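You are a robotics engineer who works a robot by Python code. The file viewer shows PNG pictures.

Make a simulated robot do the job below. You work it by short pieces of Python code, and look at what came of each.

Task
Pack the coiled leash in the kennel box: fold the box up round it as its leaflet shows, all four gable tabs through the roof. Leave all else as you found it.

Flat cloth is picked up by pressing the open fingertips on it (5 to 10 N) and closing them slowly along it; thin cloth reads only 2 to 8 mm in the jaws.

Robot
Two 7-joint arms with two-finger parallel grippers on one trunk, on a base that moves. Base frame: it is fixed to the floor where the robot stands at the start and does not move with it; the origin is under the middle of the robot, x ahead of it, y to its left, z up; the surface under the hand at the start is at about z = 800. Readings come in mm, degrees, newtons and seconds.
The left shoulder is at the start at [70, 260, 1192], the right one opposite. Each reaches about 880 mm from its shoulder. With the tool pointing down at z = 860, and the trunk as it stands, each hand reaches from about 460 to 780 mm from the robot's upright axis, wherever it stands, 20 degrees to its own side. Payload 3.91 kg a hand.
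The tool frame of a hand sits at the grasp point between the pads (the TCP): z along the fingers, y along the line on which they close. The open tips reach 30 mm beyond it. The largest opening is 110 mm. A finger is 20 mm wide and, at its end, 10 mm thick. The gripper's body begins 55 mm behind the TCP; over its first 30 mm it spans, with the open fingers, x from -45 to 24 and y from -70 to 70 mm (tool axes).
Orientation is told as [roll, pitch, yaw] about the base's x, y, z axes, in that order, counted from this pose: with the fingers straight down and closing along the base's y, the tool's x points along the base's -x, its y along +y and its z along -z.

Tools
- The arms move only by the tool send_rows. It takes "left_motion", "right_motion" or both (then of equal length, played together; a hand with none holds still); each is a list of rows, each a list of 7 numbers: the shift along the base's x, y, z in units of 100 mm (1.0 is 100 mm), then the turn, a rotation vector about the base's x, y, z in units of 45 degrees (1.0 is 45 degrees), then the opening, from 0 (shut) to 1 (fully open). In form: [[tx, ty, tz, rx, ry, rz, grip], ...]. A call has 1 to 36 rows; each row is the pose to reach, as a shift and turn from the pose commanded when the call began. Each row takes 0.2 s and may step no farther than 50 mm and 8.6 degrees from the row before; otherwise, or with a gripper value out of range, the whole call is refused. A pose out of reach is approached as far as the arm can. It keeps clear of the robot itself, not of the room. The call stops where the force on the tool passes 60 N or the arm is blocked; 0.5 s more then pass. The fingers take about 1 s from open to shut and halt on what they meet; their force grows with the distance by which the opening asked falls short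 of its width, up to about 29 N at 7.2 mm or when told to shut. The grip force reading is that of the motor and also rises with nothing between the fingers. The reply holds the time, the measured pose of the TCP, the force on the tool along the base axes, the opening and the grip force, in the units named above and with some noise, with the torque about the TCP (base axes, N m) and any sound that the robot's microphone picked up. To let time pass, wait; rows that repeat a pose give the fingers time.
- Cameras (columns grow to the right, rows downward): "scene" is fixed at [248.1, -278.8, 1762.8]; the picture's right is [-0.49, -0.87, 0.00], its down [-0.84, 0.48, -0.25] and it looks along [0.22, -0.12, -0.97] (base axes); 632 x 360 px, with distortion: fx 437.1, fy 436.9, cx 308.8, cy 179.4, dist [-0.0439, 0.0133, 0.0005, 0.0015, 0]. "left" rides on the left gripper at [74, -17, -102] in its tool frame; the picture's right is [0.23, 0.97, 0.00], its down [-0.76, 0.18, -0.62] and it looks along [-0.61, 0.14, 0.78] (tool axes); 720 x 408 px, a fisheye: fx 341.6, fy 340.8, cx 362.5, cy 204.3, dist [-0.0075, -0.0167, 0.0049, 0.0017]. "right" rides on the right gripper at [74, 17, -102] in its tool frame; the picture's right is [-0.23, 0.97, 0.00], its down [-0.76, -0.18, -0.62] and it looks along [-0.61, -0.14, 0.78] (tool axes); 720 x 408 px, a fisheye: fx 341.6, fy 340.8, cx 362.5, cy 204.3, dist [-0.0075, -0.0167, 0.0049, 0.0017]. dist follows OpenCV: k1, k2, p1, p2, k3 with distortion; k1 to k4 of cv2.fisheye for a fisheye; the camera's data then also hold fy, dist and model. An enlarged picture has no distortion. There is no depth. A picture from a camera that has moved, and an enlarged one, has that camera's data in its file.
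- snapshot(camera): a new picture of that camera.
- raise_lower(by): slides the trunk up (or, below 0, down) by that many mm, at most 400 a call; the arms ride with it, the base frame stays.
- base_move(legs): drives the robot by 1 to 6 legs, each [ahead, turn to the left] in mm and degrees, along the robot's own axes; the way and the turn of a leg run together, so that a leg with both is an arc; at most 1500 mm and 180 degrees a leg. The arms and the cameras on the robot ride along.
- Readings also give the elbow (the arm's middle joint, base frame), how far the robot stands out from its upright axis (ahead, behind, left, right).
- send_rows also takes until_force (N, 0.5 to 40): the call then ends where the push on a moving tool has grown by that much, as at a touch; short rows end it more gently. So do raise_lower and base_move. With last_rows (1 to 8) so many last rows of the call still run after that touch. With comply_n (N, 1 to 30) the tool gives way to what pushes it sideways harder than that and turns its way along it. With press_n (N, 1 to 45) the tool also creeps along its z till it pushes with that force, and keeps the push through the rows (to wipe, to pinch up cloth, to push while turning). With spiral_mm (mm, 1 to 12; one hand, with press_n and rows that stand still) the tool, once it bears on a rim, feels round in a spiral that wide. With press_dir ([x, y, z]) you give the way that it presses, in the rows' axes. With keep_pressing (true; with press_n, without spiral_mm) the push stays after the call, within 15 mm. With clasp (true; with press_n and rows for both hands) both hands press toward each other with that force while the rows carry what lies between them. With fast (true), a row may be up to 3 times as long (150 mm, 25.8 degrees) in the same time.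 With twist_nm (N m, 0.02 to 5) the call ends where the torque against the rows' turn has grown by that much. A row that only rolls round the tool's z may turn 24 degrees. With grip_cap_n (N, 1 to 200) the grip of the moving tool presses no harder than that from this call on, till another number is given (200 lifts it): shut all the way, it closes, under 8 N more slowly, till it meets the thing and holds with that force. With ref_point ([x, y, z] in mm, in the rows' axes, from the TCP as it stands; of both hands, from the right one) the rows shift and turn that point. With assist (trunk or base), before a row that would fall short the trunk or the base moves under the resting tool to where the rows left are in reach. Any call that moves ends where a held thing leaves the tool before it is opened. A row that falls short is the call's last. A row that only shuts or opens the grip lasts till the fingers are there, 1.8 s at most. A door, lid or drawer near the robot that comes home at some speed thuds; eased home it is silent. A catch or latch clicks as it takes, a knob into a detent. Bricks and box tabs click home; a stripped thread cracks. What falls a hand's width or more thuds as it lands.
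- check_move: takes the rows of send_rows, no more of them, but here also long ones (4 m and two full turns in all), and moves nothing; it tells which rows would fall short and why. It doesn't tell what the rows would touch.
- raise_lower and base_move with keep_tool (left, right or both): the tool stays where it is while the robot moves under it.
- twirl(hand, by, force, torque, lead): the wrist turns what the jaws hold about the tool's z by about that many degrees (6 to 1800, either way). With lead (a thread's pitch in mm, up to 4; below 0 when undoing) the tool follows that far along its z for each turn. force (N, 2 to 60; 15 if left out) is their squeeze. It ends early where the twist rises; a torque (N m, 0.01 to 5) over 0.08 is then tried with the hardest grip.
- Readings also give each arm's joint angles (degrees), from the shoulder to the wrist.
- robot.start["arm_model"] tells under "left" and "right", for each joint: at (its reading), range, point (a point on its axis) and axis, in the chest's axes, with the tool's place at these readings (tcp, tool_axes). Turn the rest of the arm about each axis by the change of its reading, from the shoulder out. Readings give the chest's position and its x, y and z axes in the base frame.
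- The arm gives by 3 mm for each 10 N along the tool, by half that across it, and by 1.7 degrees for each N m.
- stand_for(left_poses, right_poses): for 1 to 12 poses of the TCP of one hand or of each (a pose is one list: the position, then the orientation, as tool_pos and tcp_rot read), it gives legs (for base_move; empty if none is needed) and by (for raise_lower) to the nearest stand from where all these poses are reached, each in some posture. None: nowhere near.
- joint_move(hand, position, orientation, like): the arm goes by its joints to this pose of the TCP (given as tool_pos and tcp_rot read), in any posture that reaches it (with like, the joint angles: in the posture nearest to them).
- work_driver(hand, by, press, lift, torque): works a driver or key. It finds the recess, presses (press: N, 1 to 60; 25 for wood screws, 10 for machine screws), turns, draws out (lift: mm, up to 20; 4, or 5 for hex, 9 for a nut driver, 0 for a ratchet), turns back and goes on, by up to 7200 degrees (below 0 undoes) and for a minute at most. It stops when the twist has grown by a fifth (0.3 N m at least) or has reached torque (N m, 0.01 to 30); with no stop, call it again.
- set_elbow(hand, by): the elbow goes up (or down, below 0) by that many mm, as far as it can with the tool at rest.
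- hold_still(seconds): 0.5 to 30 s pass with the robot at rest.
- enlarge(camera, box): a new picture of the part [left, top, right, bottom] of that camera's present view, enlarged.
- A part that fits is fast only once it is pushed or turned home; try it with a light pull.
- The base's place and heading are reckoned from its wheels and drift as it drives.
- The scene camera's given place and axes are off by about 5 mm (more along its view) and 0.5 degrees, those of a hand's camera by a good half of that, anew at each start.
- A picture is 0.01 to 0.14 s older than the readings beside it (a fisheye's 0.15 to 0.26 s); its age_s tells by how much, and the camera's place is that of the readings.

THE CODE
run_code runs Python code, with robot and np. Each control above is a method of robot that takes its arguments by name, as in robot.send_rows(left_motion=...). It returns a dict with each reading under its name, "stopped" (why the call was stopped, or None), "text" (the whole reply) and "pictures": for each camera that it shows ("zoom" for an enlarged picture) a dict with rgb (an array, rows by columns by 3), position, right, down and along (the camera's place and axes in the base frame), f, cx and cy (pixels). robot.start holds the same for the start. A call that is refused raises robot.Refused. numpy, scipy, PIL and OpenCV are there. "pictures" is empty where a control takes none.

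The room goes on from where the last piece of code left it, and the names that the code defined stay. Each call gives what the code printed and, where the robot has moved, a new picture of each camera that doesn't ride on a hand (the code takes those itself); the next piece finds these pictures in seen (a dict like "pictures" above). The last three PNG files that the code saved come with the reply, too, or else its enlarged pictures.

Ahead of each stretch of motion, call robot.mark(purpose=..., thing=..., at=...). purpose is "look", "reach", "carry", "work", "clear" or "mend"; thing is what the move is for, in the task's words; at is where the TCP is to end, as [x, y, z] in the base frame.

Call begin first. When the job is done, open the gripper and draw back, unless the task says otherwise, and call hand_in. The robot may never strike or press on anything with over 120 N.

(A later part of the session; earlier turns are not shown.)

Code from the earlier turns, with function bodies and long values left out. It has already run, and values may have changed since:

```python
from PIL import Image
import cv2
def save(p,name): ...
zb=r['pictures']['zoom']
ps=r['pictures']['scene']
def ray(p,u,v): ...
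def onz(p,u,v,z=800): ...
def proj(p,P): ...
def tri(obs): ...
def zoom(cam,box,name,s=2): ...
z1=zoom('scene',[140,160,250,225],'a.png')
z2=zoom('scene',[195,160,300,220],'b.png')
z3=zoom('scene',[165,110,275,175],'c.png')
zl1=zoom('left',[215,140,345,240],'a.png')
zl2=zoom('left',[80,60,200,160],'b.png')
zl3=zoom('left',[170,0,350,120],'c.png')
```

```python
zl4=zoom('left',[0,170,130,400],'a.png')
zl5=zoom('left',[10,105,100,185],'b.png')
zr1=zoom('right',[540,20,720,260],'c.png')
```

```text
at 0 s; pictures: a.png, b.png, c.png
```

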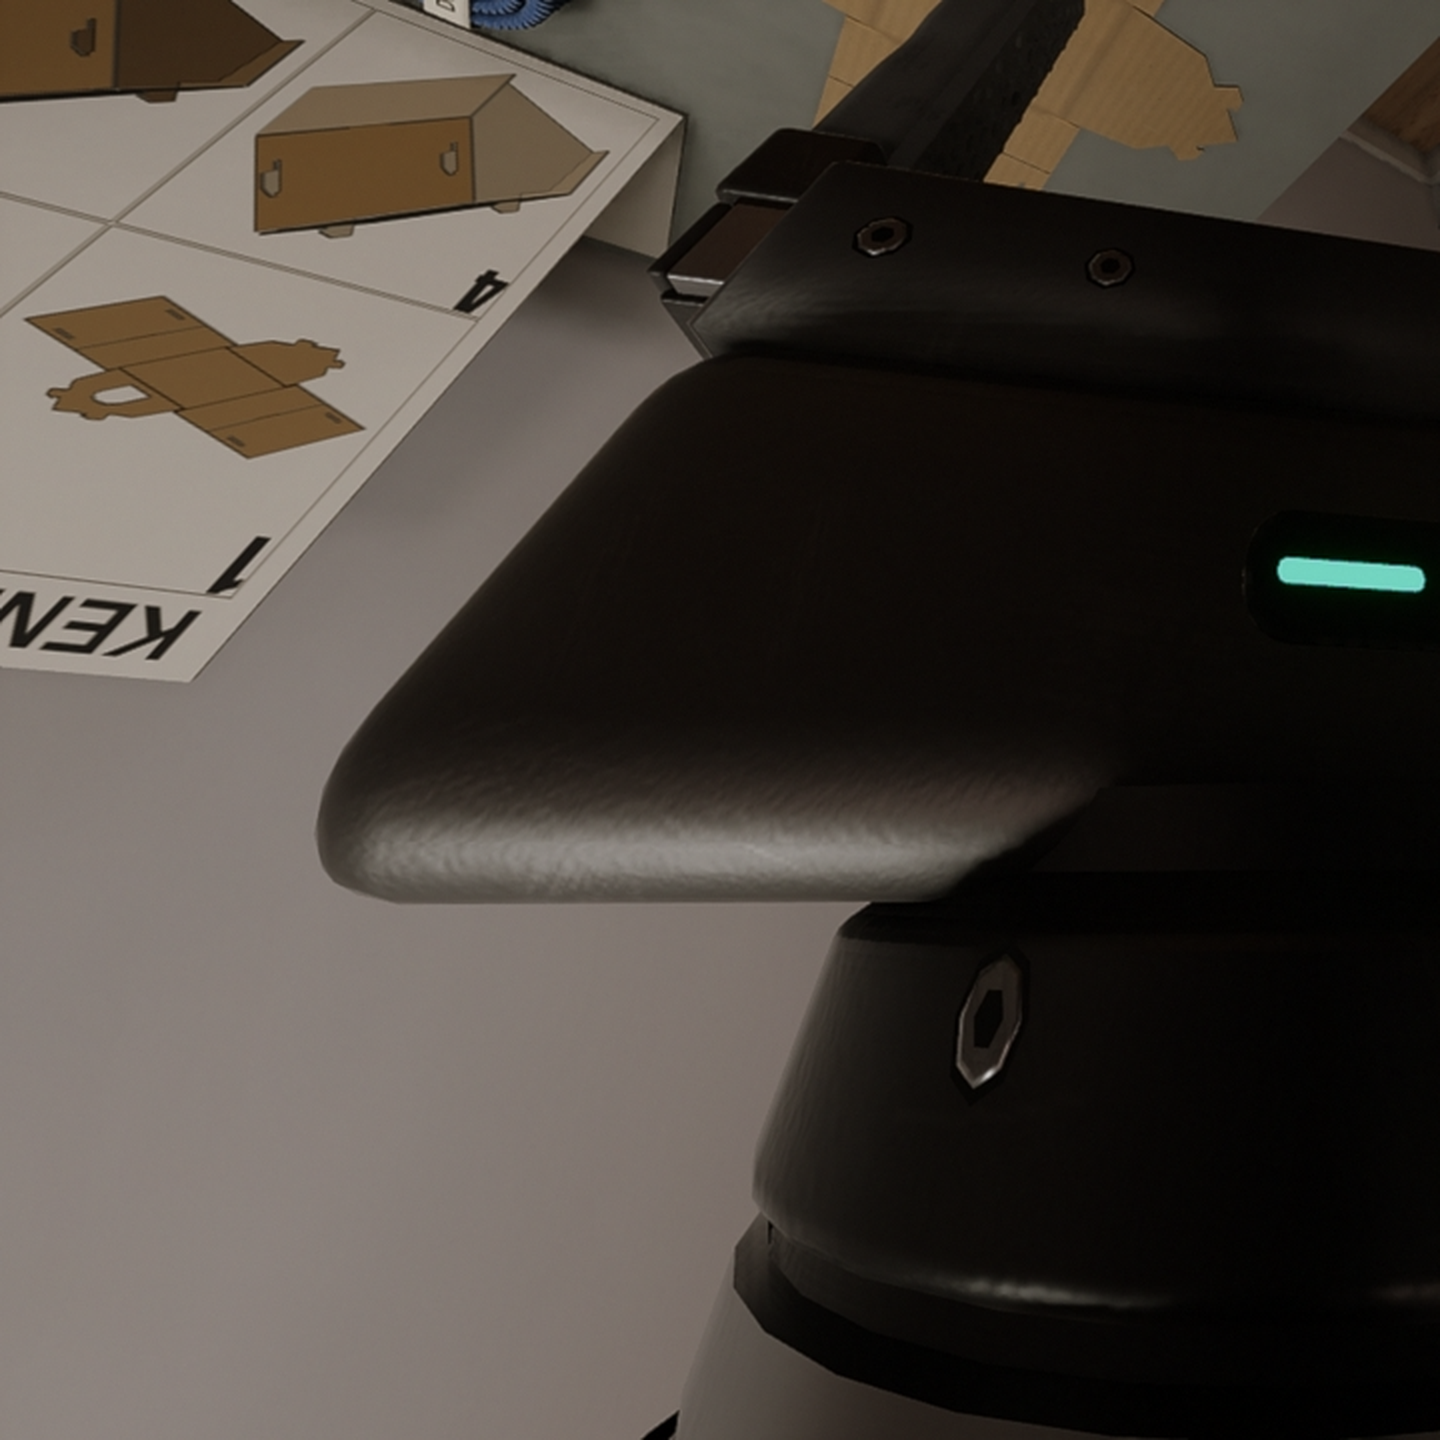

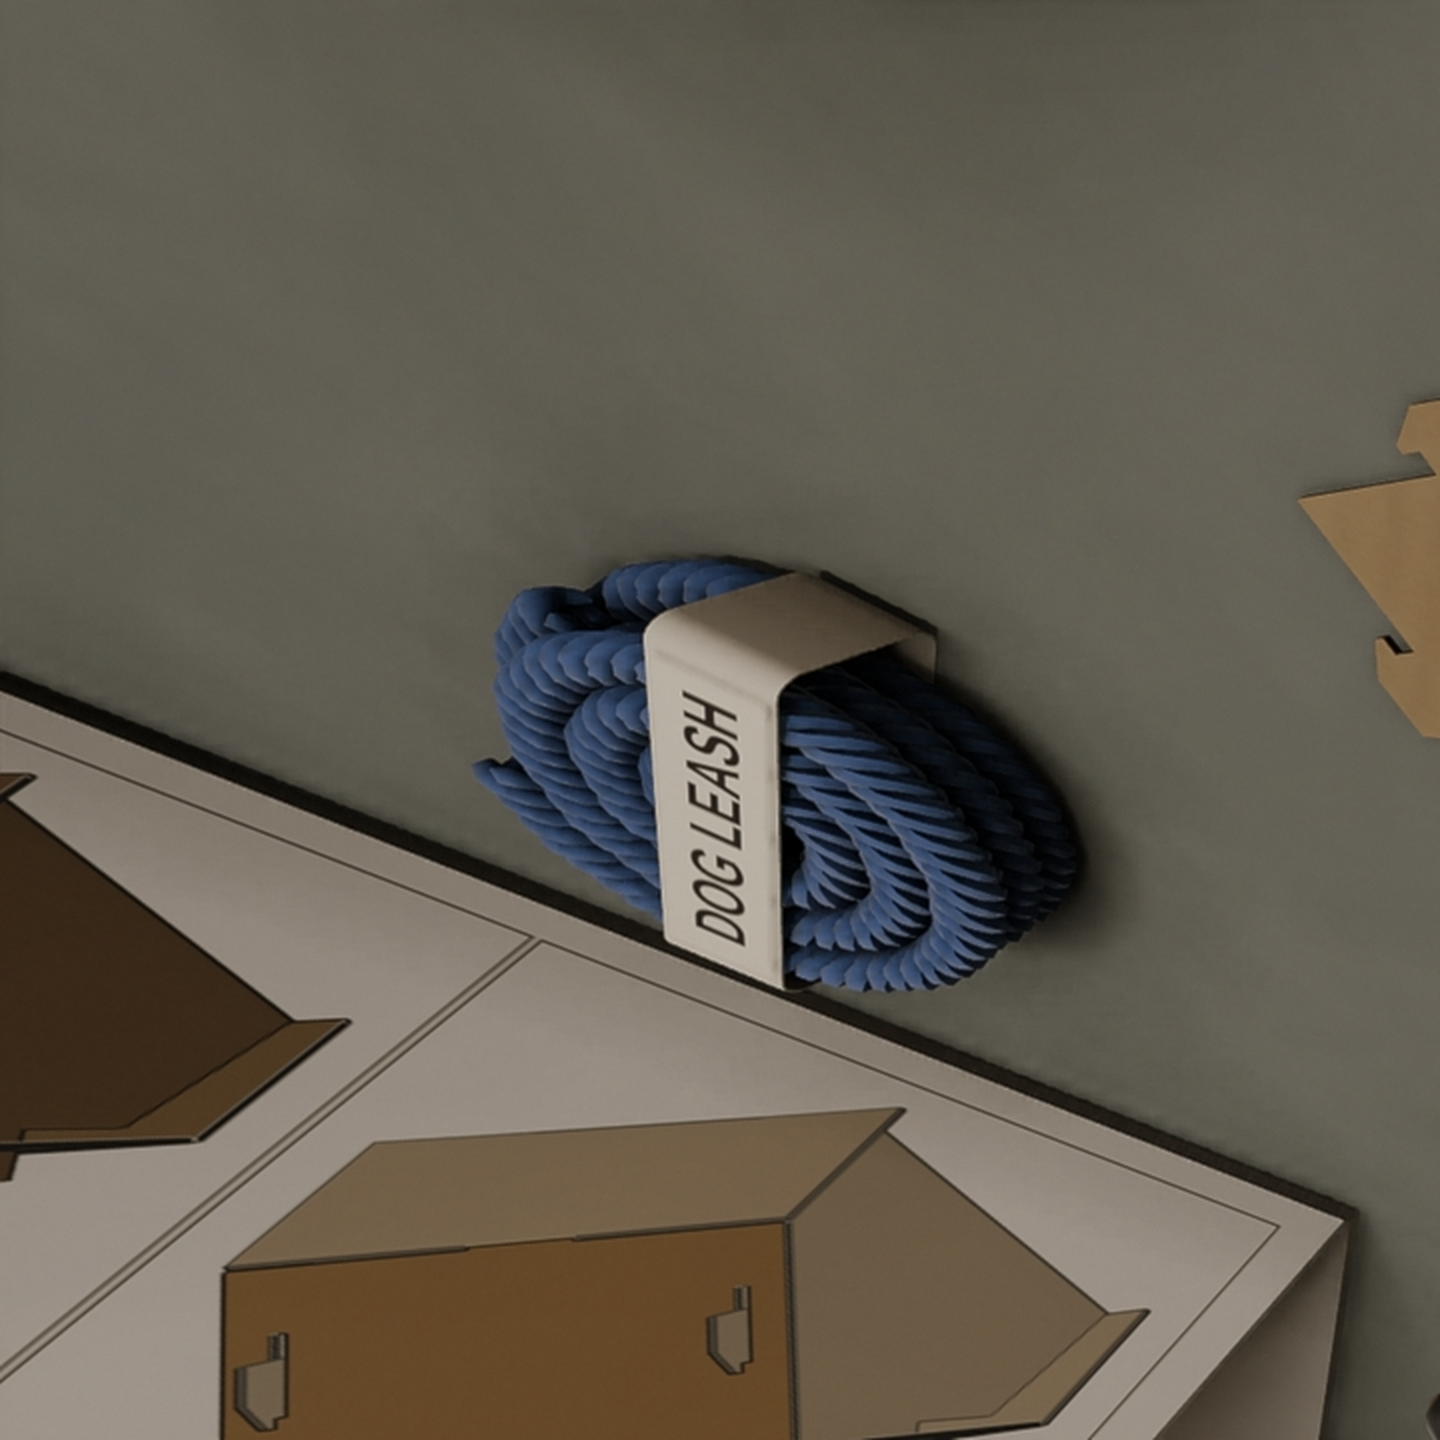

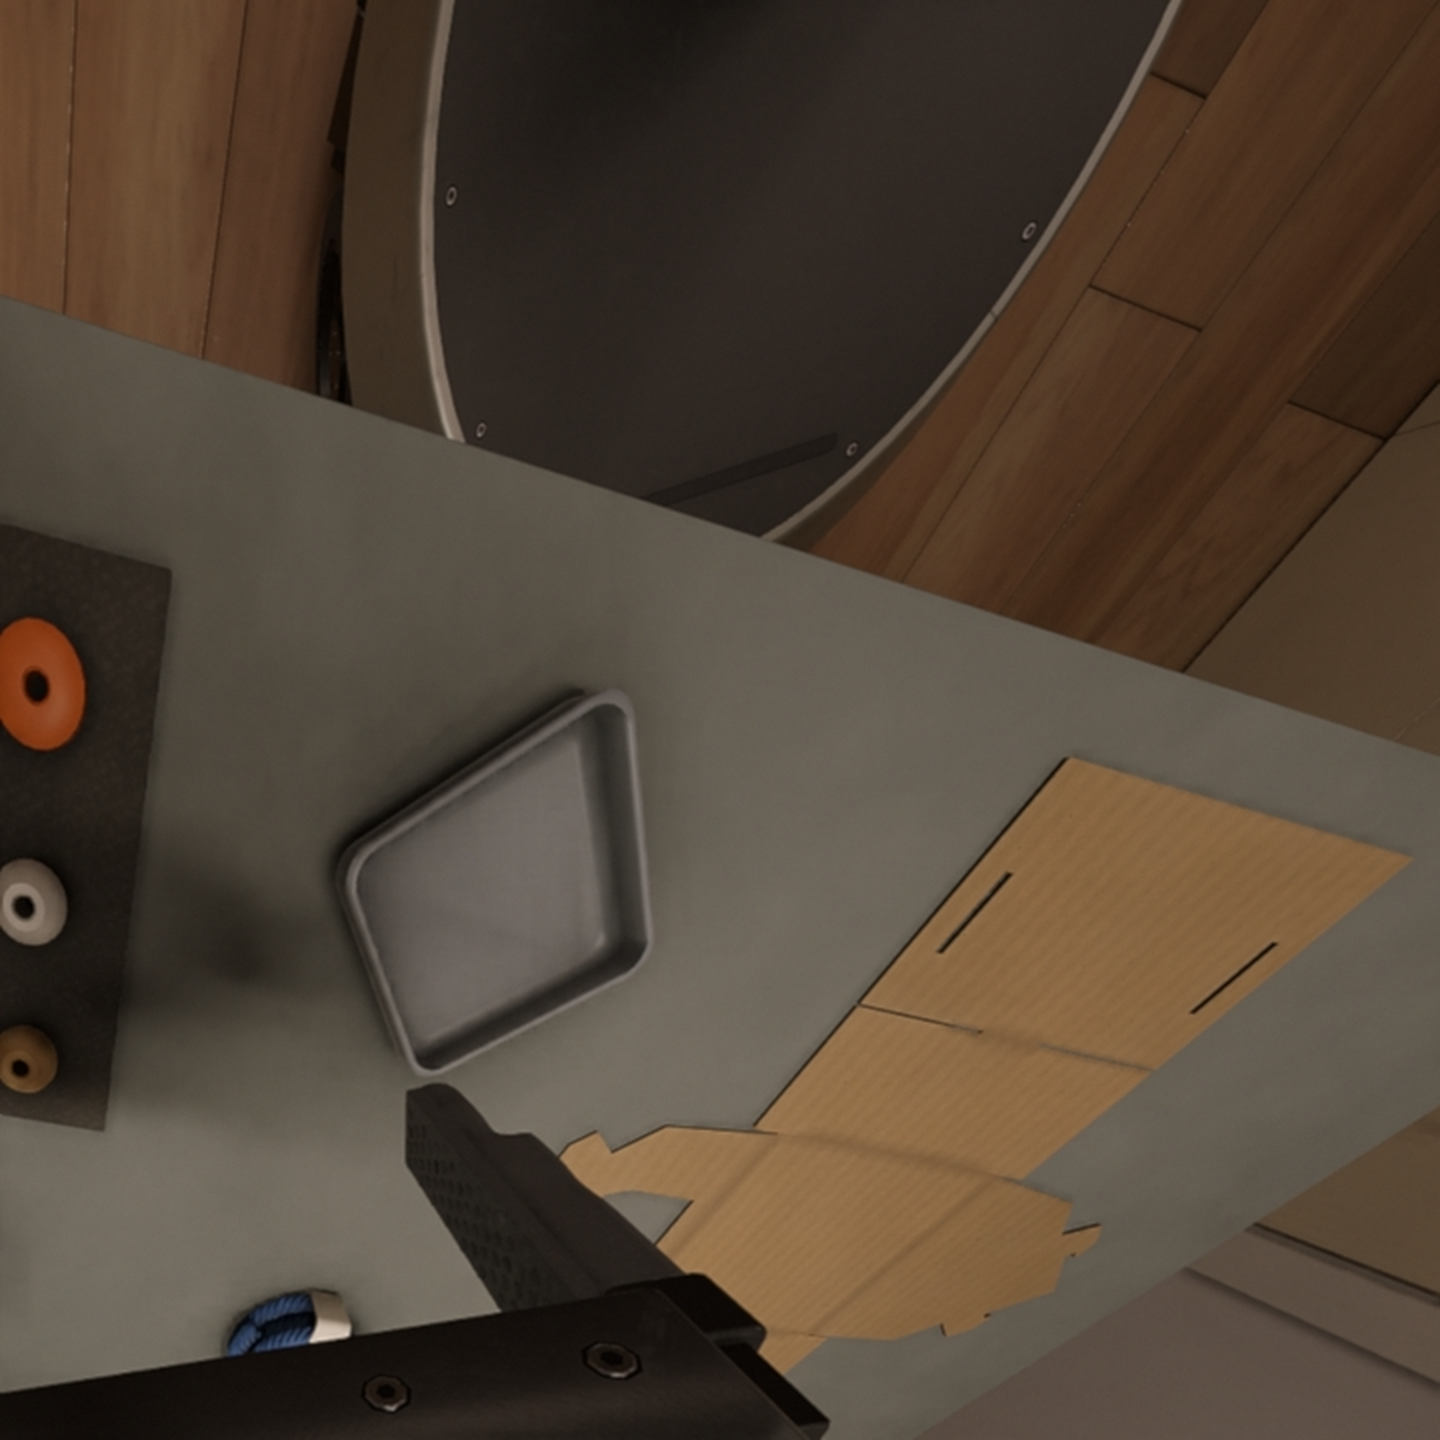

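```python
def h(u,v,s=2): return ((u+.5)/s-.5,(v+.5)/s-.5)
z4=zoom('scene',[170,210,280,285],'a.png')
z5=zoom('scene',[285,105,350,160],'b.png')
F={}
L={'baseNL':((621,661),(531,292)),'baseFL':((600,152),(137,925)),'shN':((366,660),(932,572)),'tabN0':((283,588),(981,738)),'tabN1':((221,636),(1117,743)),'tabN2':((177,600),(1140,822)),'tabN3':((170,556),(1108,878)),'tabN4':((176,549),(1094,879)),'tabN5':((188,559),(1088,859)),'tabN6':((201,544),(1055,862)),'apex':((100,456),(1110,1044)),'tabF6':((196,348),(883,1070)),'tabF1':((211,256),(787,1150)),'tabF0':((277,290),(725,1064)),'shF':((352,203),(550,1087)),'wallNL':((560,671),(642,348)),'wallFL':((539,155),(234,975))}
for k,(a,b) in L.items():
    X,e=tri([(z1,*h(*a)),(zl1,*h(*b))]); F['L'+k]=X; print('L',k,X,np.array(e))
R={'baseNR':((640,648),(1148,747)),'baseFR':((599,99),(990,1226)),'shN':((911,590),(775,568)),'tabN0':((988,494),(634,595)),'tabN1':((1061,532),(539,487)),'apex':((1165,314),(322,618)),'tabF1':((1023,124),(480,914)),'tabF0':((959,174),(579,920)),'shF':((868,99),(675,1047)),'wallNR':((706,646),(1063,693)),'doorN':((686,444),(1009,893)),'doorF':((673,282),(968,1036)),'doorT':((941,336),(648,789))}
for k,(a,b) in R.items():
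    X,e=tri([(z2,*h(*a)),(zl2,*h(*b))]); F['R'+k]=X; print('R',k,X,np.array(e))
```

```text
L baseNL [ 503.1 -134.1  815.5] [0.8 0.8]
L baseFL [ 601.4 -176.5  812.2] [1.2 1.2]
L shN [528.3 -90.4 815.3] [1.4 1.4]
L tabN0 [549.8 -82.4 814.7] [1.8 1.8]
L tabN1 [547.2 -67.5 814.3] [1.8 1.8]
L tabN2 [558.3 -63.1 813.8] [2.2 2.2]
L tabN3 [567.2 -65.5 813.8] [2.1 2.1]
L tabN4 [568.1 -67.1 813.5] [2.1 2.1]
L tabN5 [564.9 -68.3 813.8] [2. 2.]
L tabN6 [566.4 -71.9 813.6] [2.1 2.1]
L apex [593.4 -61.6 812.9] [2.2 2.2]
L tabF6 [604.2 -87.9 812.8] [2.3 2.3]
L tabF1 [620.6 -98.4 812.3] [2.1 2.1]
L tabF0 [ 607.2 -107.   813. ] [1.8 1.8]
L shF [ 616.7 -127.9  812. ] [1.7 1.7]
L wallNL [ 507.3 -122.7  815.4] [0.9 0.9]
L wallFL [ 607.  -165.4  812.1] [1.4 1.4]
R baseNR [ 457.3 -243.3  812. ] [0.2 0.2]
R baseFR [ 554.6 -285.8  811.3] [0.3 0.3]
R shN [ 442.6 -292.1  810.8] [0.5 0.5]
R tabN0 [ 451.4 -313.3  810.7] [0.4 0.4]
R tabN1 [ 438.5 -321.6  810.7] [0.5 0.5]
R apex [ 465.3 -358.8  811. ] [0.4 0.4]
R tabF1 [ 511.  -353.5  810.6] [0.1 0.1]
R tabF0 [ 508.3 -338.2  810.8] [0.1 0.1]
R shF [ 529.7 -330.3  810.5] [0.1 0.1]
R wallNR [ 451.5 -254.1  812.3] [0.2 0.2]
R doorN [ 487.  -268.7  812. ] [0. 0.]
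R doorF [ 515.9 -281.3  811.2] [0.3 0.3]
R doorT [ 482.1 -320.1  811.2] [0.2 0.2]
at 0 s; pictures: a.png, b.png
```

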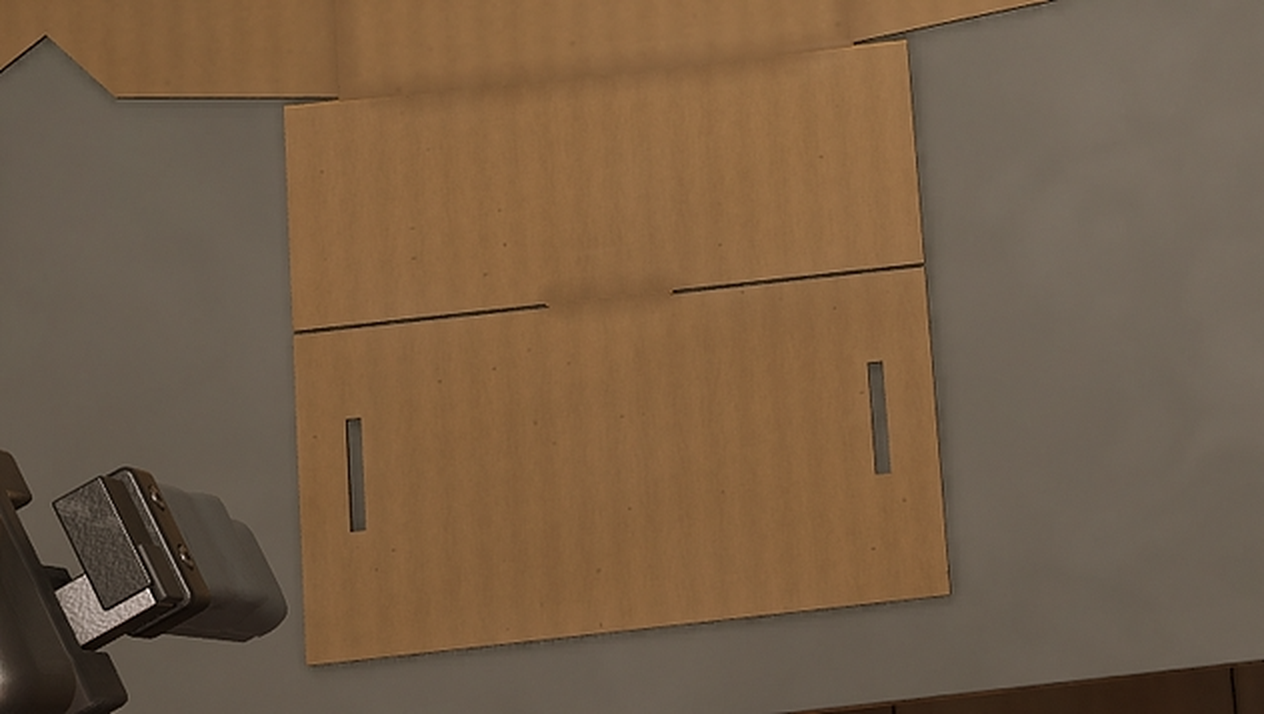

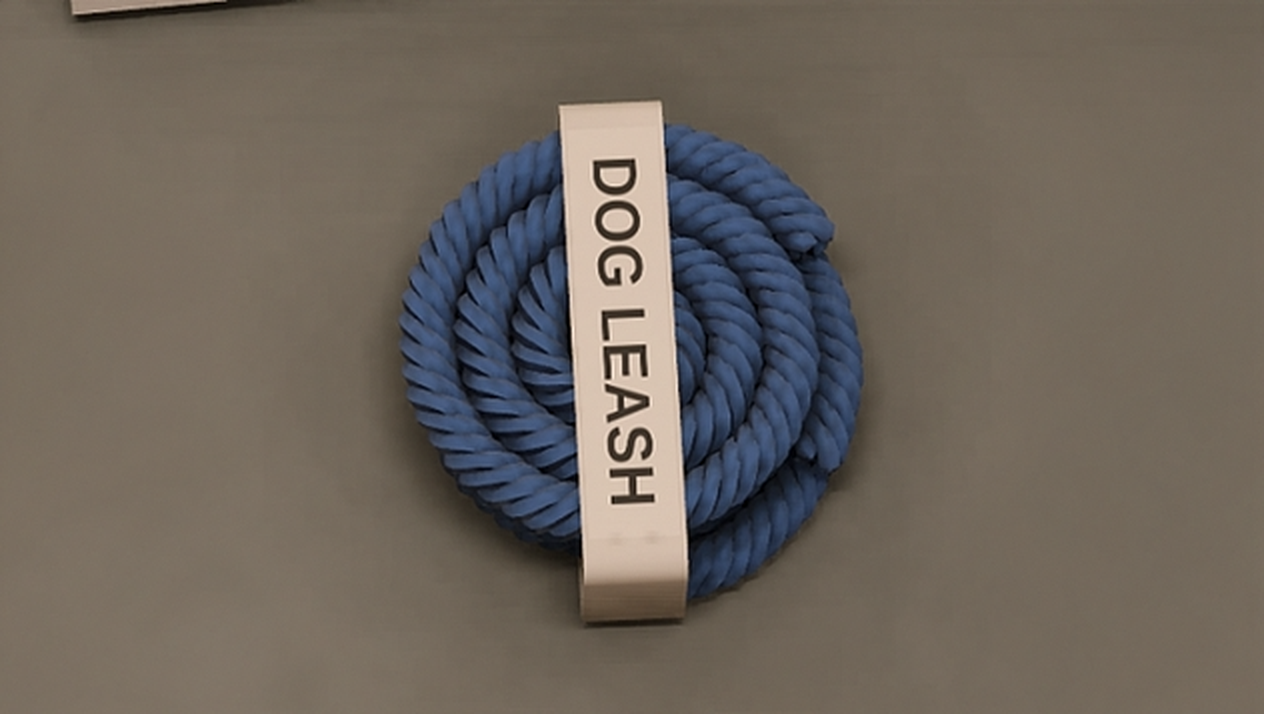

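```python
Z0=808
P={}
for k,(a,b) in L.items(): P['L'+k]=onz(z1,*h(*a),Z0)
for k,(a,b) in R.items(): P['R'+k]=onz(z2,*h(*a),Z0)
for k,a in {'FroofL':(241,130),'FroofR':(919,63),'FcutL':(255,461),'FcutR':(945,391),'FcutL1':(533,433),'FcutR1':(668,419),'FslotLa':(298,250),'FslotLb':(315,248),'FslotLc':(320,361),'FslotLd':(303,362),'FslotRa':(860,193),'FslotRb':(877,191),'FslotRc':(885,303),'FslotRd':(868,305)}.items(): P[k]=onz(z3,*h(*a),Z0)
for k,a in {'NroofL':(306,664),'NroofR':(950,595),'NcutL':(295,332),'NcutR':(923,265),'NcutL1':(547,305),'NcutR1':(673,292),'NslotLa':(346,419),'NslotLb':(361,418),'NslotLc':(366,530),'NslotLd':(351,532),'NslotRa':(867,362),'NslotRb':(882,361),'NslotRc':(891,472),'NslotRd':(875,474),'edge1':(760,714),'edge2':(1263,659)}.items(): P[k]=onz(z4,*h(*a),Z0)
C=(P['LbaseNL']+P['LbaseFL']+P['RbaseNR']+P['RbaseFR'])/4
d=(P['FroofL']+P['FroofR']-P['NroofL']-P['NroofR']); th=np.arctan2(d[1],d[0]); print(C,np.degrees(th))
U=np.array([np.cos(th),np.sin(th),0]);V=np.array([-np.sin(th),np.cos(th),0])
for k,p in P.items(): print(k,np.array([(p-C)@U,(p-C)@V]))
for k,uv in {'tableFL':(247,88),'tableL':(247,500),'bead':(340,209),'bell':(499,188),'trayT':(658,409),'trayL':(610,463),'leafL':(549,212),'leafR':(900,181)}.items():
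    p=onz(ps,*h(*uv),Z0); print(k,p,np.array([(p-C)@U,(p-C)@V]))
for a,b in [((593,160),(745,944)),((654,503),(683,697)),((582,580),(779,693)),((583,622),(936,630))]:
    X,e=tri([(z5,*h(*a)),(zl5,*h(*b))]); print('leash',X,e)
for a,b,c in [((950,595),(352,123),(1071,757)),((306,664),(1336,871),(1412,858)),((923,265),(187,673),(861,1005)),((295,332),(1089,1251),(1153,1070))]:
    print(tri([(z4,*h(*a)),(zl3,*h(*b))]),tri([(z4,*h(*a)),(zr1,*h(*c))]),tri([(zl3,*h(*b)),(zr1,*h(*c))]))
zf1=zoom('left',[440,150,540,250],'a.png',1)
zf2=zoom('left',[170,95,270,195],'b.png',1)
zf3=zoom('right',[470,90,570,190],'c.png',1)
```

```text
[ 530.9 -209.1  808. ] -23.40014344811275
LbaseNL [-53.5  60.4]
LbaseFL [53.5 60.2]
LshN [-47.7 111.5]
LtabN0 [-31.2 127.8]
LtabN1 [-39.7 140.5]
LtabN2 [-31.3 149.2]
LtabN3 [-22.1 150.4]
LtabN4 [-20.8 149.2]
LtabN5 [-23.1 146.8]
LtabN6 [-20.3 144.1]
Lapex [  0.2 164.2]
LtabF6 [ 20.7 144.3]
LtabF1 [ 39.9 140.8]
LtabF0 [ 31.2 127.5]
LshF [ 48.1 111.6]
LwallNL [-54.2  72.7]
LwallFL [54.2 72.8]
RbaseNR [-53.4 -60.3]
RbaseFR [ 53.4 -60.3]
RshN [ -47.9 -111.3]
RtabN0 [ -31.3 -127.3]
RtabN1 [ -40.  -140.2]
Rapex [  -0.3 -163.7]
RtabF1 [  39.7 -140.4]
RtabF0 [  31.2 -127.4]
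RshF [  47.9 -111.4]
RwallNR [-54.3 -72.5]
RdoorN [-15.6 -71.7]
RdoorF [ 15.9 -71.6]
RdoorT [  -0.  -121.2]
FroofL [182.3  72.9]
FroofR [182.  -72.6]
FcutL [107.4  72.7]
FcutR [107.3 -72.7]
FcutL1 [107.3  14.3]
FcutR1 [107.4 -14.2]
FslotLa [153.7  61.8]
FslotLb [153.7  58.2]
FslotLc [128.2  58.2]
FslotLd [128.4  61.8]
FslotRa [153.6 -57.9]
FslotRb [153.7 -61.6]
FslotRc [128.3 -61.5]
FslotRd [128.2 -57.9]
NroofL [-181.7   73. ]
NroofR [-182.2  -72.7]
NcutL [-106.9   72.4]
NcutR [-107.2  -72.4]
NcutL1 [-107.    14.5]
NcutR1 [-107.1  -14.6]
NslotLa [-128.    61.6]
NslotLb [-128.1   58.2]
NslotLc [-153.5   58.2]
NslotLd [-153.5   61.6]
NslotRa [-127.9  -57.9]
NslotRb [-128.1  -61.3]
NslotRc [-153.4  -61.5]
NslotRd [-153.4  -57.8]
edge1 [-203.7  -28.1]
edge2 [-203.9 -141.8]
tableFL [ 991.9 -170.4  808. ] [407.8 218.6]
tableL [523.5  31.6 808. ] [-102.4  218. ]
bead [ 784.7 -203.4  808. ] [230.7 106. ]
bell [ 714.4 -380.4  808. ] [236.5 -84.4]
trayT [ 389.5 -410.1  808. ] [ -49.9 -240.6]
trayL [ 363.4 -334.1  808. ] [-104.  -181.2]
leafL [ 657.6 -417.5  808. ] [ 199.  -140.9]
leafR [ 486.2 -801.7  808. ] [ 194.4 -561.6]
leash [ 574.7 -479.5  836.8] [np.float64(0.4170800800048461), np.float64(0.4170800800048803)]
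leash [ 515.2 -456.5  838.2] [np.float64(0.6877162952356357), np.float64(0.6877162952356591)]
leash [ 509.6 -438.6  838.6] [np.float64(1.1584832603823685), np.float64(1.1584832603822468)]
leash [ 510.3 -440.5  808.1] [np.float64(0.11806315968436995), np.float64(0.11806315968457172)]
(array([ 336.1, -203.7,  812.2]), [np.float64(1.6630066879649166), np.float64(1.6630066879649619)]) (array([ 334.7, -202.8,  801. ]), [np.float64(0.6710915480050261), np.float64(0.6710915480050466)]) (array([ 335.8, -206.8,  804.7]), [np.float64(2.551400067010736), np.float64(2.551400067010679)])
(array([390.4, -73.8, 825.7]), [np.float64(0.05482072804084905), np.float64(0.05482072804084304)]) (array([393.5, -68.1, 800.3]), [np.float64(0.7652354590143935), np.float64(0.7652354590143247)]) (array([393.6, -74. , 804.3]), [np.float64(2.538617999845975), np.float64(2.538617999845942)])
(array([ 403.8, -233. ,  813. ]), [np.float64(0.876364968144473), np.float64(0.8763649681445843)]) (array([ 404.2, -232.4,  801.1]), [np.float64(0.7022092517052805), np.float64(0.7022092517051667)]) (array([ 404.2, -236.1,  805.5]), [np.float64(2.639352346780953), np.float64(2.6393523467811204)])
(array([ 458.8, -102.4,  818.3]), [np.float64(0.5190666794088169), np.float64(0.5190666794089529)]) (array([462.4, -98.5, 800.6]), [np.float64(0.7633341137674248), np.float64(0.763334113767316)]) (array([ 461.7, -103.8,  805.1]), [np.float64(2.743659099646268), np.float64(2.7436590996462344)])
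at 0 s; pictures: a.png, b.png, c.png
```

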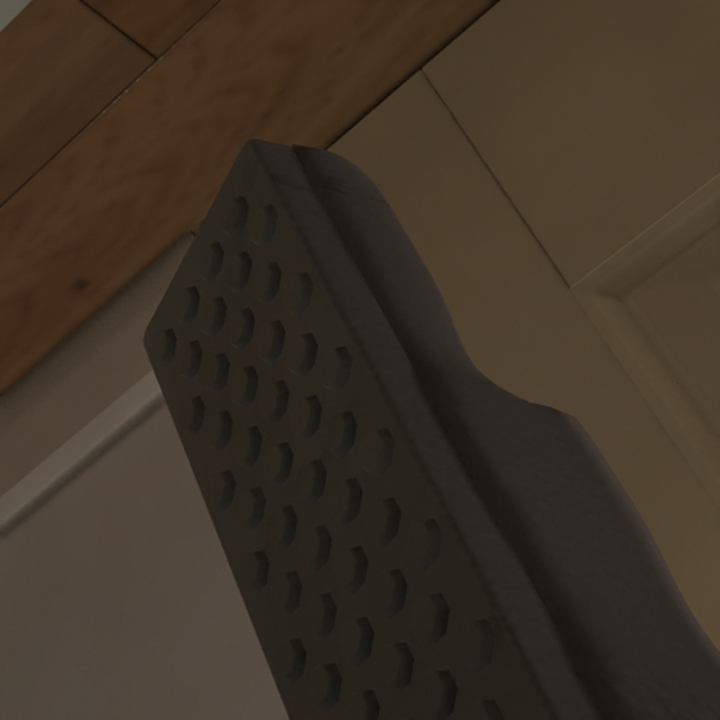

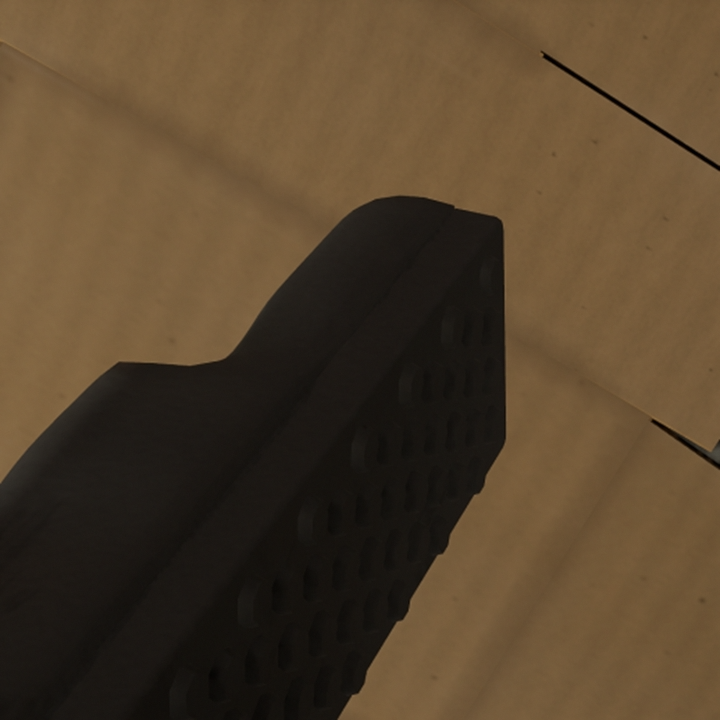

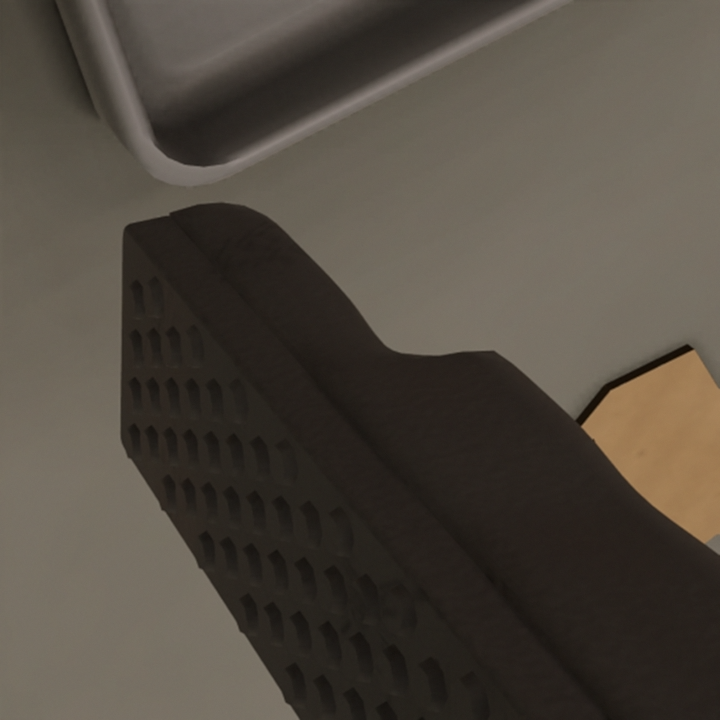

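```python
from scipy.spatial.transform import Rotation as Rot, Slerp
from scipy.optimize import least_squares
R0=np.diag([-1.,1,-1])
def Rrpy(rpy): return Rot.from_euler('xyz',rpy,degrees=True).as_matrix()@R0
def rpyR(Rm): return Rot.from_matrix(Rm@R0.T).as_euler('xyz',degrees=True)
def rv(axis,deg): return Rot.from_rotvec(np.array(axis,float)/np.linalg.norm(axis)*np.radians(deg)).as_matrix()
st=robot.start
for hand,z in (('left',zf1),('left',zf2),('right',zf3)):
    Rm=Rrpy(st[hand+'_tcp_rot']);p=np.array(st[hand+'_tool_pos'])
    for sy in (-1,1):
        print(hand,sy,proj(z,[p+Rm@np.array([sx*10,sy*55,30]) for sx in (1,-1)]).ravel())
    print(Rm.T@(z['position']-p), z['position'])
zf4=zoom('right',[190,140,290,240],'a.png',1)
Rm=Rrpy(st['right_tcp_rot']);p=np.array(st['right_tool_pos'])
print(proj(zf4,[p+Rm@np.array([sx*10,-55,30]) for sx in (1,-1)]).ravel())
zr2=zoom('right',[600,110,710,240],'b.png',2)
for yaw in (-113.4,66.6,246.6):
    n=8
    rows=[[*(np.array([586-384,-80+50,870-1021])/100*k/n),0,0,yaw/45*k/n,1] for k in range(1,n+1)]
    print(yaw,robot.check_move(left_motion=rows)['text'])
```

```text
left -1 [-1258.9  -239.7 -1258.1    19.9]
left 1 [259.8  89.6 148.8 300.9]
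[  74.1  -15.7 -103.9] [ 310.2  -66.2 1125.3]
left -1 [531.  169.3 531.8 404.3]
left 1 [1905.4  467.4 1805.   658.6]
[  74.1  -15.7 -103.9] [ 310.2  -66.2 1125.3]
right -1 [-1223.1   509.3 -1126.7   689.9]
right 1 [ 76.7 229.   77.3 450.9]
[  73.8   17.3 -102.8] [ 279.  -483.8 1049.3]
[401.8 167.8 515.6 381. ]
-113.4 left hand would fall short: row 2, 3, 4, 5, 6, 7, 8 (row 2: the arm would meet the robot's body; short by 11.0 mm and 5.0 degrees; the last pose is in reach with the trunk moved by -50.0 mm; with assist the robot looks for a place from which the rows are in reach)
66.6 left hand would fall short: row 8 (row 8: joint 2 at its end (1 is at the shoulder); short by 4.0 mm and 1.0 degrees; the last pose is in reach with the trunk moved by -50.0 mm; with assist the robot looks for a place from which the rows are in reach)
246.6 left hand would fall short: row 8 (row 8: joint 2 at its end (1 is at the shoulder); short by 5.0 mm and 4.0 degrees; the last pose is in reach with the trunk moved by -50.0 mm; with assist the robot looks for a place from which the rows are in reach)
at 0 s; pictures: scene, a.png, b.png
```

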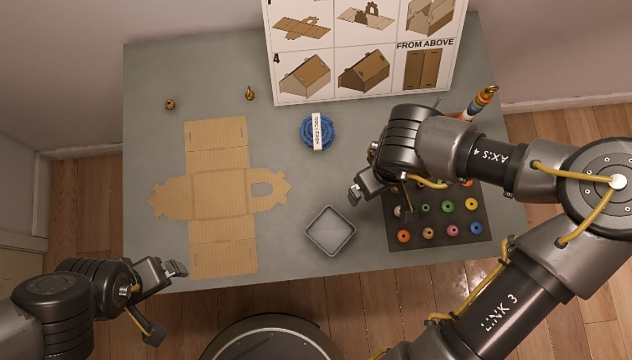

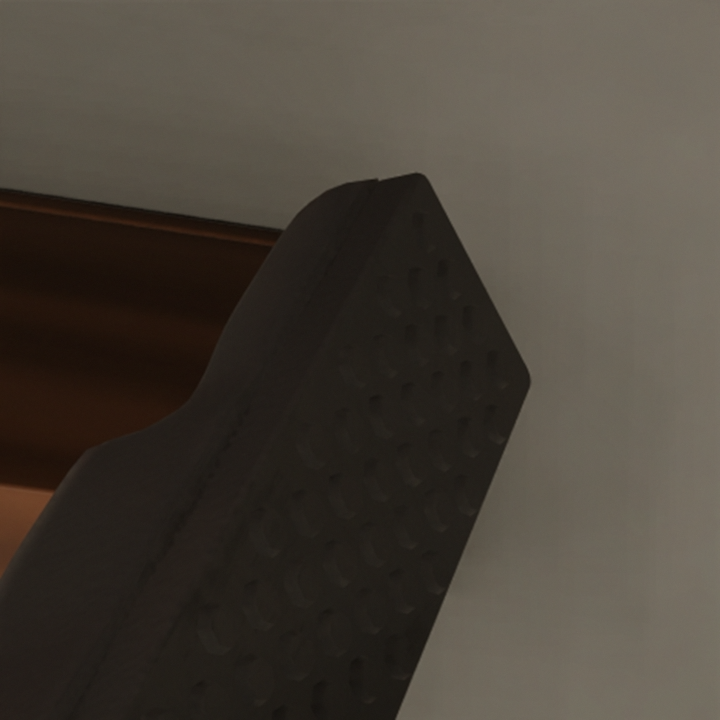

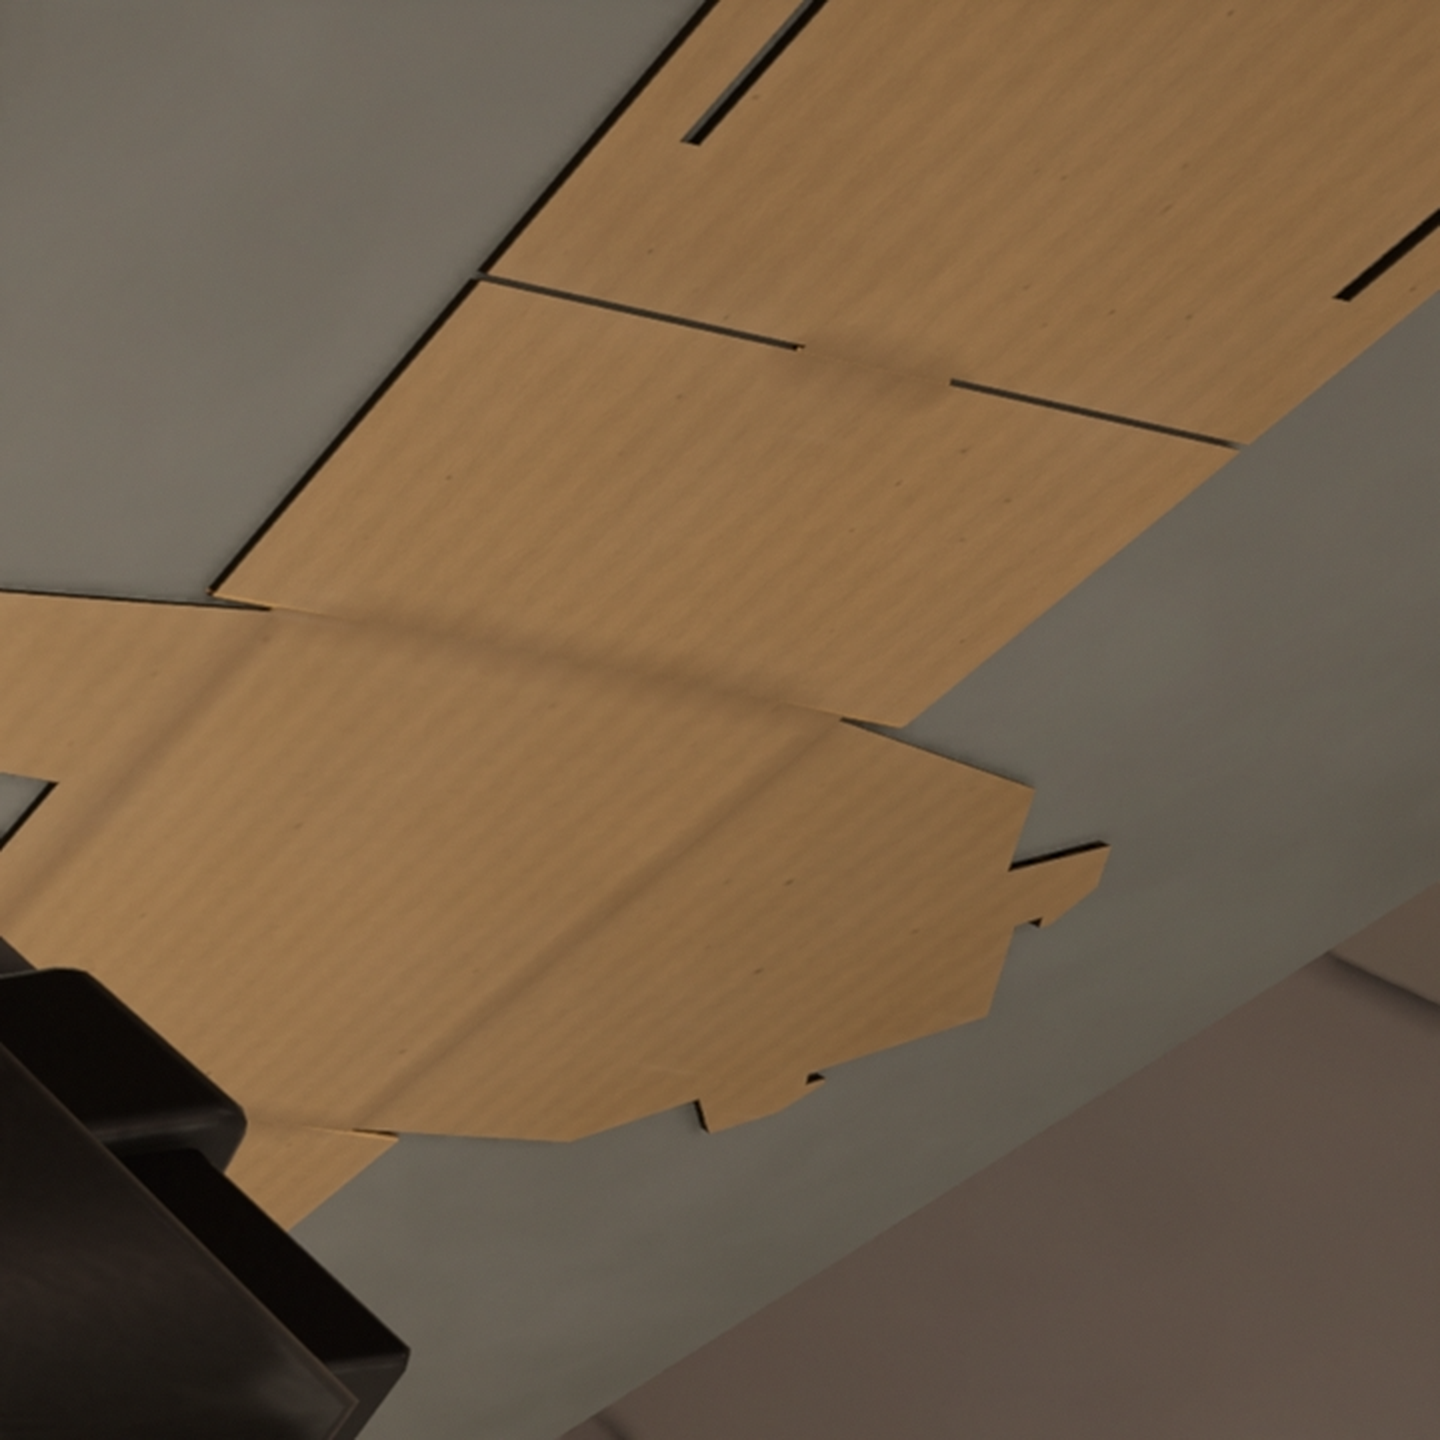

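```python
AM=robot.start['arm_model']
def fk(hand,q,full=False):
    m=AM[hand];Rm=np.eye(3);t=np.zeros(3);pts=[];axs=[]
    for i in range(7):
        a=np.array(m['axis'][i]);p=np.array(m['point'][i]);a=a/np.linalg.norm(a)
        pts.append(Rm@p+t);axs.append(Rm@a)
        an=np.radians(q[i]-m['at'][i]);K=np.array([[0,-a[2],a[1]],[a[2],0,-a[0]],[-a[1],a[0],0]])
        Ri=np.eye(3)+np.sin(an)*K+(1-np.cos(an))*K@K
        t=Rm@(p-Ri@p)+t;Rm=Rm@Ri
    o=(Rm@np.array(m['tcp'])+t,Rm@np.array(m['tool_axes']).T)
    return o+(np.array(pts),np.array(axs)) if full else o
def ik(hand,p,Rt,q0,head=0,dz=0,bxy=(0,0),it=120):
    Rb=rv([0,0,1],head);pc=Rb.T@(np.array(p)-np.array([bxy[0],bxy[1],1192.3+dz]));Rc=Rb.T@Rt
    rg=np.array(AM[hand]['range']);mid=rg.mean(1);hw=(rg[:,1]-rg[:,0])/2;q=np.array(q0,float)
    for k in range(it):
        x,Rm,pts,axs=fk(hand,q,True)
        e=np.r_[(pc-x)/300,Rot.from_matrix(Rc@Rm.T).as_rotvec()]
        J=np.vstack([np.cross(axs,x-pts).T/300,axs.T]);Ji=J.T@np.linalg.inv(J@J.T+1e-3*np.eye(6))
        s=(q-mid)/hw
        dq=Ji@e+((np.eye(7)-Ji@J)@(-0.3*s**5) if k<it-10 else 0)
        q=np.clip(q+np.clip(np.degrees(dq),-10,10),rg[:,0],rg[:,1])
    return q,np.linalg.norm(e[:3])*300,np.min(np.minimum(q-rg[:,0],rg[:,1]-q)),Rb@pts[3]+[bxy[0],bxy[1],1192.3+dz]
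C=np.array([532.5,-208.5,800.]);Zv=np.array([0,0,1.])
def B(u,v,z=0): return C+u*U+v*V+z*Zv
def ori(yaw,lu=0,lv=0):
    # yaw relative to box; the hand's body leans toward +U by lu, toward +V by lv
    return rv(V,lu)@rv(U,-lv)@rv(Zv,np.degrees(np.arctan2(U[1],U[0]))+yaw)@R0
def tcp(tip,Rm,off=(0,0,30)): return np.array(tip)-Rm@np.array(off,float)
keys={'left':[('gab0',B(0,140),ori(270)),('gab1',B(0,30,75),ori(270,0,25)),('near0',B(-160,0),ori(270)),('near1',B(-55,0,110),ori(270,-25)),('far0',B(160,0),ori(270)),('far1',B(55,0,110),ori(270,25))],
'right':[('leash',B(115,-231,5),ori(90)),('place',B(0,0,5),ori(90)),('gab0',B(0,-140),ori(90)),('gab1',B(0,-30,75),ori(90,0,-25)),('near0',B(-160,0),ori(90)),('near1',B(-55,0,110),ori(90,-25)),('far0',B(160,0),ori(90)),('far1',B(55,0,110),ori(90,25))]}
for head,dz in ((-23.4,0),(-23.4,-80),(-23.4,-160),(-15,-80)):
    print('head',head,'dz',dz)
    for hand in keys:
        q=np.array(st[hand+'_joint angles'],float); q[6]=90 if hand=='left' else 60
        for n,t,Rm in keys[hand]:
            q,e,m,el=ik(hand,tcp(t,Rm),Rm,q,head,dz); print(' ',hand,n,q,round(e,1),round(m,1),el)
```

```text
head -23.4 dz 0
  left gab0 [  90.3   15.9 -112.5   80.   -67.9    4.1   64.9] 0.0 16.1 [ 539.   133.5 1182.2]
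  left gab1 [ 88.9  20.7 -98.1  85.7 -58.5   9.9  66.9] 0.0 25.5 [ 544.   162.9 1180.7]
  left near0 [  91.6   -0.2 -113.5  105.7  -66.9   -4.6  104.6] 0.0 17.1 [ 503.2   33.9 1190.5]
  left near1 [ 107.7   -2.1 -115.1  109.6  -68.8  -15.   110.5] 0.0 15.2 [ 484.2   28.6 1294.8]
  left far0 [  77.9  -23.  -147.     9.6   -6.4   77.2   99.6] 133.6 0.0 [ 459.4  -28.3 1153. ]
  left far1 [  86.6  -21.4 -147.     5.3    1.8  106.6  112.2] 85.6 0.0 [ 448.2  -43.5 1170.5]
  right leash [-66.  147.   39.5  68.5 -42.5  25.5  64.3] 240.7 0.0 [ 169.6 -563.1 1304.1]
  right place [-66.  147.   58.4  94.5 -52.8   5.5  95.1] 320.8 0.0 [ 172.  -558.  1312.6]
  right gab0 [-66.  147.   50.2  94.  -49.    7.9  81.9] 213.6 0.0 [ 171.3 -560.1 1308.8]
  right gab1 [-66.  147.   54.   95.7 -29.5  14.   85.5] 191.7 0.0 [ 171.7 -559.1 1310.5]
  right near0 [-66.  147.   61.7 122.5 -56.5 -10.4 120.7] 276.9 0.0 [ 172.1 -557.2 1314.3]
  right near1 [-66.  147.   71.5 124.9 -79.3 -21.3 131.5] 279.4 0.0 [ 172.  -555.3 1319.2]
  right far0 [-66.  147.   50.5  67.8 -46.5  20.3  81. ] 429.0 0.0 [ 171.3 -560.  1308.9]
  right far1 [-66.  147.   43.2  67.5 -45.3  56.5  84.4] 348.3 0.0 [ 170.3 -562.  1305.6]
head -23.4 dz -80
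  left gab0 [ 101.5   16.3 -115.7   86.3  -68.3   12.4   69.9] 0.0 15.7 [ 535.3  138.9 1172.9]
  left gab1 [  99.3   21.1 -100.1   89.1  -59.2   17.3   73.3] 0.0 24.8 [ 540.8  167.4 1165.9]
  left near0 [ 103.8    0.3 -111.5  111.9  -65.2    5.1  110.1] 0.0 18.8 [ 496.9   39.8 1191.4]
  left near1 [ 119.3   -0.7 -112.5  111.8  -67.4   -4.2  110.8] 0.0 16.6 [ 462.2   47.4 1286.8]
  left far0 [  82.5  -23.  -147.     6.1   -6.9   86.9  102.1] 107.6 0.0 [ 462.8  -27.2 1102.3]
  left far1 [  95.7  -18.  -147.    11.     7.4  108.2  119. ] 78.6 0.0 [ 441.1  -51.8 1122. ]
  right leash [-66.  147.   44.9  67.1 -53.   29.5  59.6] 199.0 0.0 [ 170.5 -561.6 1226.3]
  right place [-66.  147.   65.1  93.4 -61.   11.8  93.7] 282.5 0.0 [ 172.2 -556.5 1235.9]
  right gab0 [-66.  147.   58.1  94.  -59.1  13.4  80.4] 166.8 0.0 [ 172.  -558.1 1232.4]
  right gab1 [-66.  147.   62.8  94.9 -39.9  19.8  85.9] 150.3 0.0 [ 172.2 -557.  1234.7]
  right near0 [-66.  147.   70.2 122.6 -62.8   0.1 121.5] 229.8 0.0 [ 172.  -555.5 1238.5]
  right near1 [-66.  147.   80.6 122.5 -83.9 -10.2 126.1] 247.0 0.0 [ 171.1 -553.8 1243.7]
  right far0 [-66.  147.   54.1  65.6 -53.8  25.5  78.2] 397.9 0.0 [ 171.7 -559.1 1230.5]
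  right far1 [-66.  147.   42.5  67.4 -47.7  63.5  84.9] 337.0 0.0 [ 170.1 -562.2 1225.3]
head -23.4 dz -160
  left gab0 [ 112.1   15.9 -118.    88.7  -68.9   21.7   71.6] 0.0 15.1 [ 519.2  143.3 1158.4]
  left gab1 [ 109.4   20.6 -101.8   88.9  -60.    26.1   77. ] 0.0 24.0 [ 526.9  169.8 1147.7]
  left near0 [ 115.1    1.8 -108.4  114.4  -63.9   15.9  112.2] 0.0 20.1 [ 479.4   57.1 1184.4]
  left near1 [ 129.3    1.2 -109.7  110.1  -67.     7.   107.8] 0.0 17.0 [ 434.3   72.6 1264.2]
  left far0 [  92.   -23.  -147.     7.3   -2.7   92.8  106. ] 120.8 0.0 [ 450.5  -38.6 1072.4]
  left far1 [  99.9  -20.7 -147.     7.2    4.2  115.   117.5] 59.6 0.0 [ 443.8  -40.3 1099.5]
  right leash [-66.  147.   50.5  64.  -64.7  33.1  53.7] 183.2 0.0 [ 171.3 -560.1 1148.7]
  right place [-66.  147.   72.2  91.  -70.   17.9  91.2] 259.7 0.0 [ 172.  -555.2 1159.4]
  right gab0 [-66.  147.   66.9  92.3 -70.3  18.7  77.5] 139.8 0.0 [ 172.2 -556.2 1156.6]
  right gab1 [-66.  147.   70.7  92.5 -49.7  26.1  85.6] 129.3 0.0 [ 172.1 -555.5 1158.4]
  right near0 [-66.  147.   79.4 121.3 -69.6  10.9 121.1] 197.7 0.0 [ 171.3 -554.  1163.1]
  right near1 [-61.6 147.   84.7 118.3 -83.4   0.3 119.5] 223.8 0.0 [ 159.1 -548.4 1191.4]
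  right far0 [-66.  147.   57.3  62.8 -61.5  30.7  74.9] 382.2 0.0 [ 171.9 -558.3 1152. ]
  right far1 [-59.3 147.   36.   68.7 -34.2  72.7  94.2] 331.6 0.0 [ 155.1 -558.2 1178. ]
head -15 dz -80
  left gab0 [ 100.2    3.2 -115.8   73.3  -68.5   16.9   62.6] 0.0 15.5 [ 496.1  129.8 1166.5]
  left gab1 [  99.4    8.  -101.4   76.9  -58.9   22.6   67.3] 0.0 25.1 [ 502.7  158.  1168.5]
  left near0 [ 103.4   -8.3 -110.3  102.9  -65.5    8.1  102.2] 0.0 14.7 [ 463.5   58.9 1187.5]
  left near1 [ 117.4   -8.4 -109.3  102.5  -66.9   -2.9  102.4] 0.0 14.6 [ 435.1   66.  1273.3]
  left far0 [  87.4  -23.  -147.     8.8   -2.5   77.1  105.7] 135.0 0.0 [ 461.4   40.9 1133.5]
  left far1 [  87.4  -23.  -147.     8.8   -2.5   87.4  105.7] 69.9 0.0 [ 461.4   40.9 1133.5]
  right leash [-66.  147.   40.4  71.6 -52.1  28.7  61.2] 105.4 0.0 [ 250.2 -532.  1224.5]
  right place [-66.  147.   61.7  94.5 -60.6  12.7  94.6] 208.8 0.0 [ 251.7 -526.1 1234.2]
  right gab0 [-66.  147.   53.2  99.1 -57.6  12.4  83.6] 88.5 0.0 [ 251.5 -528.2 1230.1]
  right gab1 [-66.  147.   58.6 100.4 -39.1  17.5  88.7] 61.6 0.0 [ 251.7 -526.9 1232.6]
  right near0 [-66.  147.   67.5 124.9 -62.4  -0.1 124.5] 175.9 0.0 [ 251.5 -524.9 1237.1]
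  right near1 [-66.  147.   78.6 124.1 -84.   -8.9 127.4] 178.7 0.0 [ 250.5 -523.1 1242.8]
  right far0 [-66.  147.   48.5  63.7 -52.1  29.2  77.8] 318.5 0.0 [ 251.1 -529.6 1227.9]
  right far1 [-66.  147.   37.9  67.4 -47.7  65.5  84.2] 268.2 0.0 [ 249.7 -532.8 1223.4]
at 0 s; pictures: none, as the robot has not moved
```

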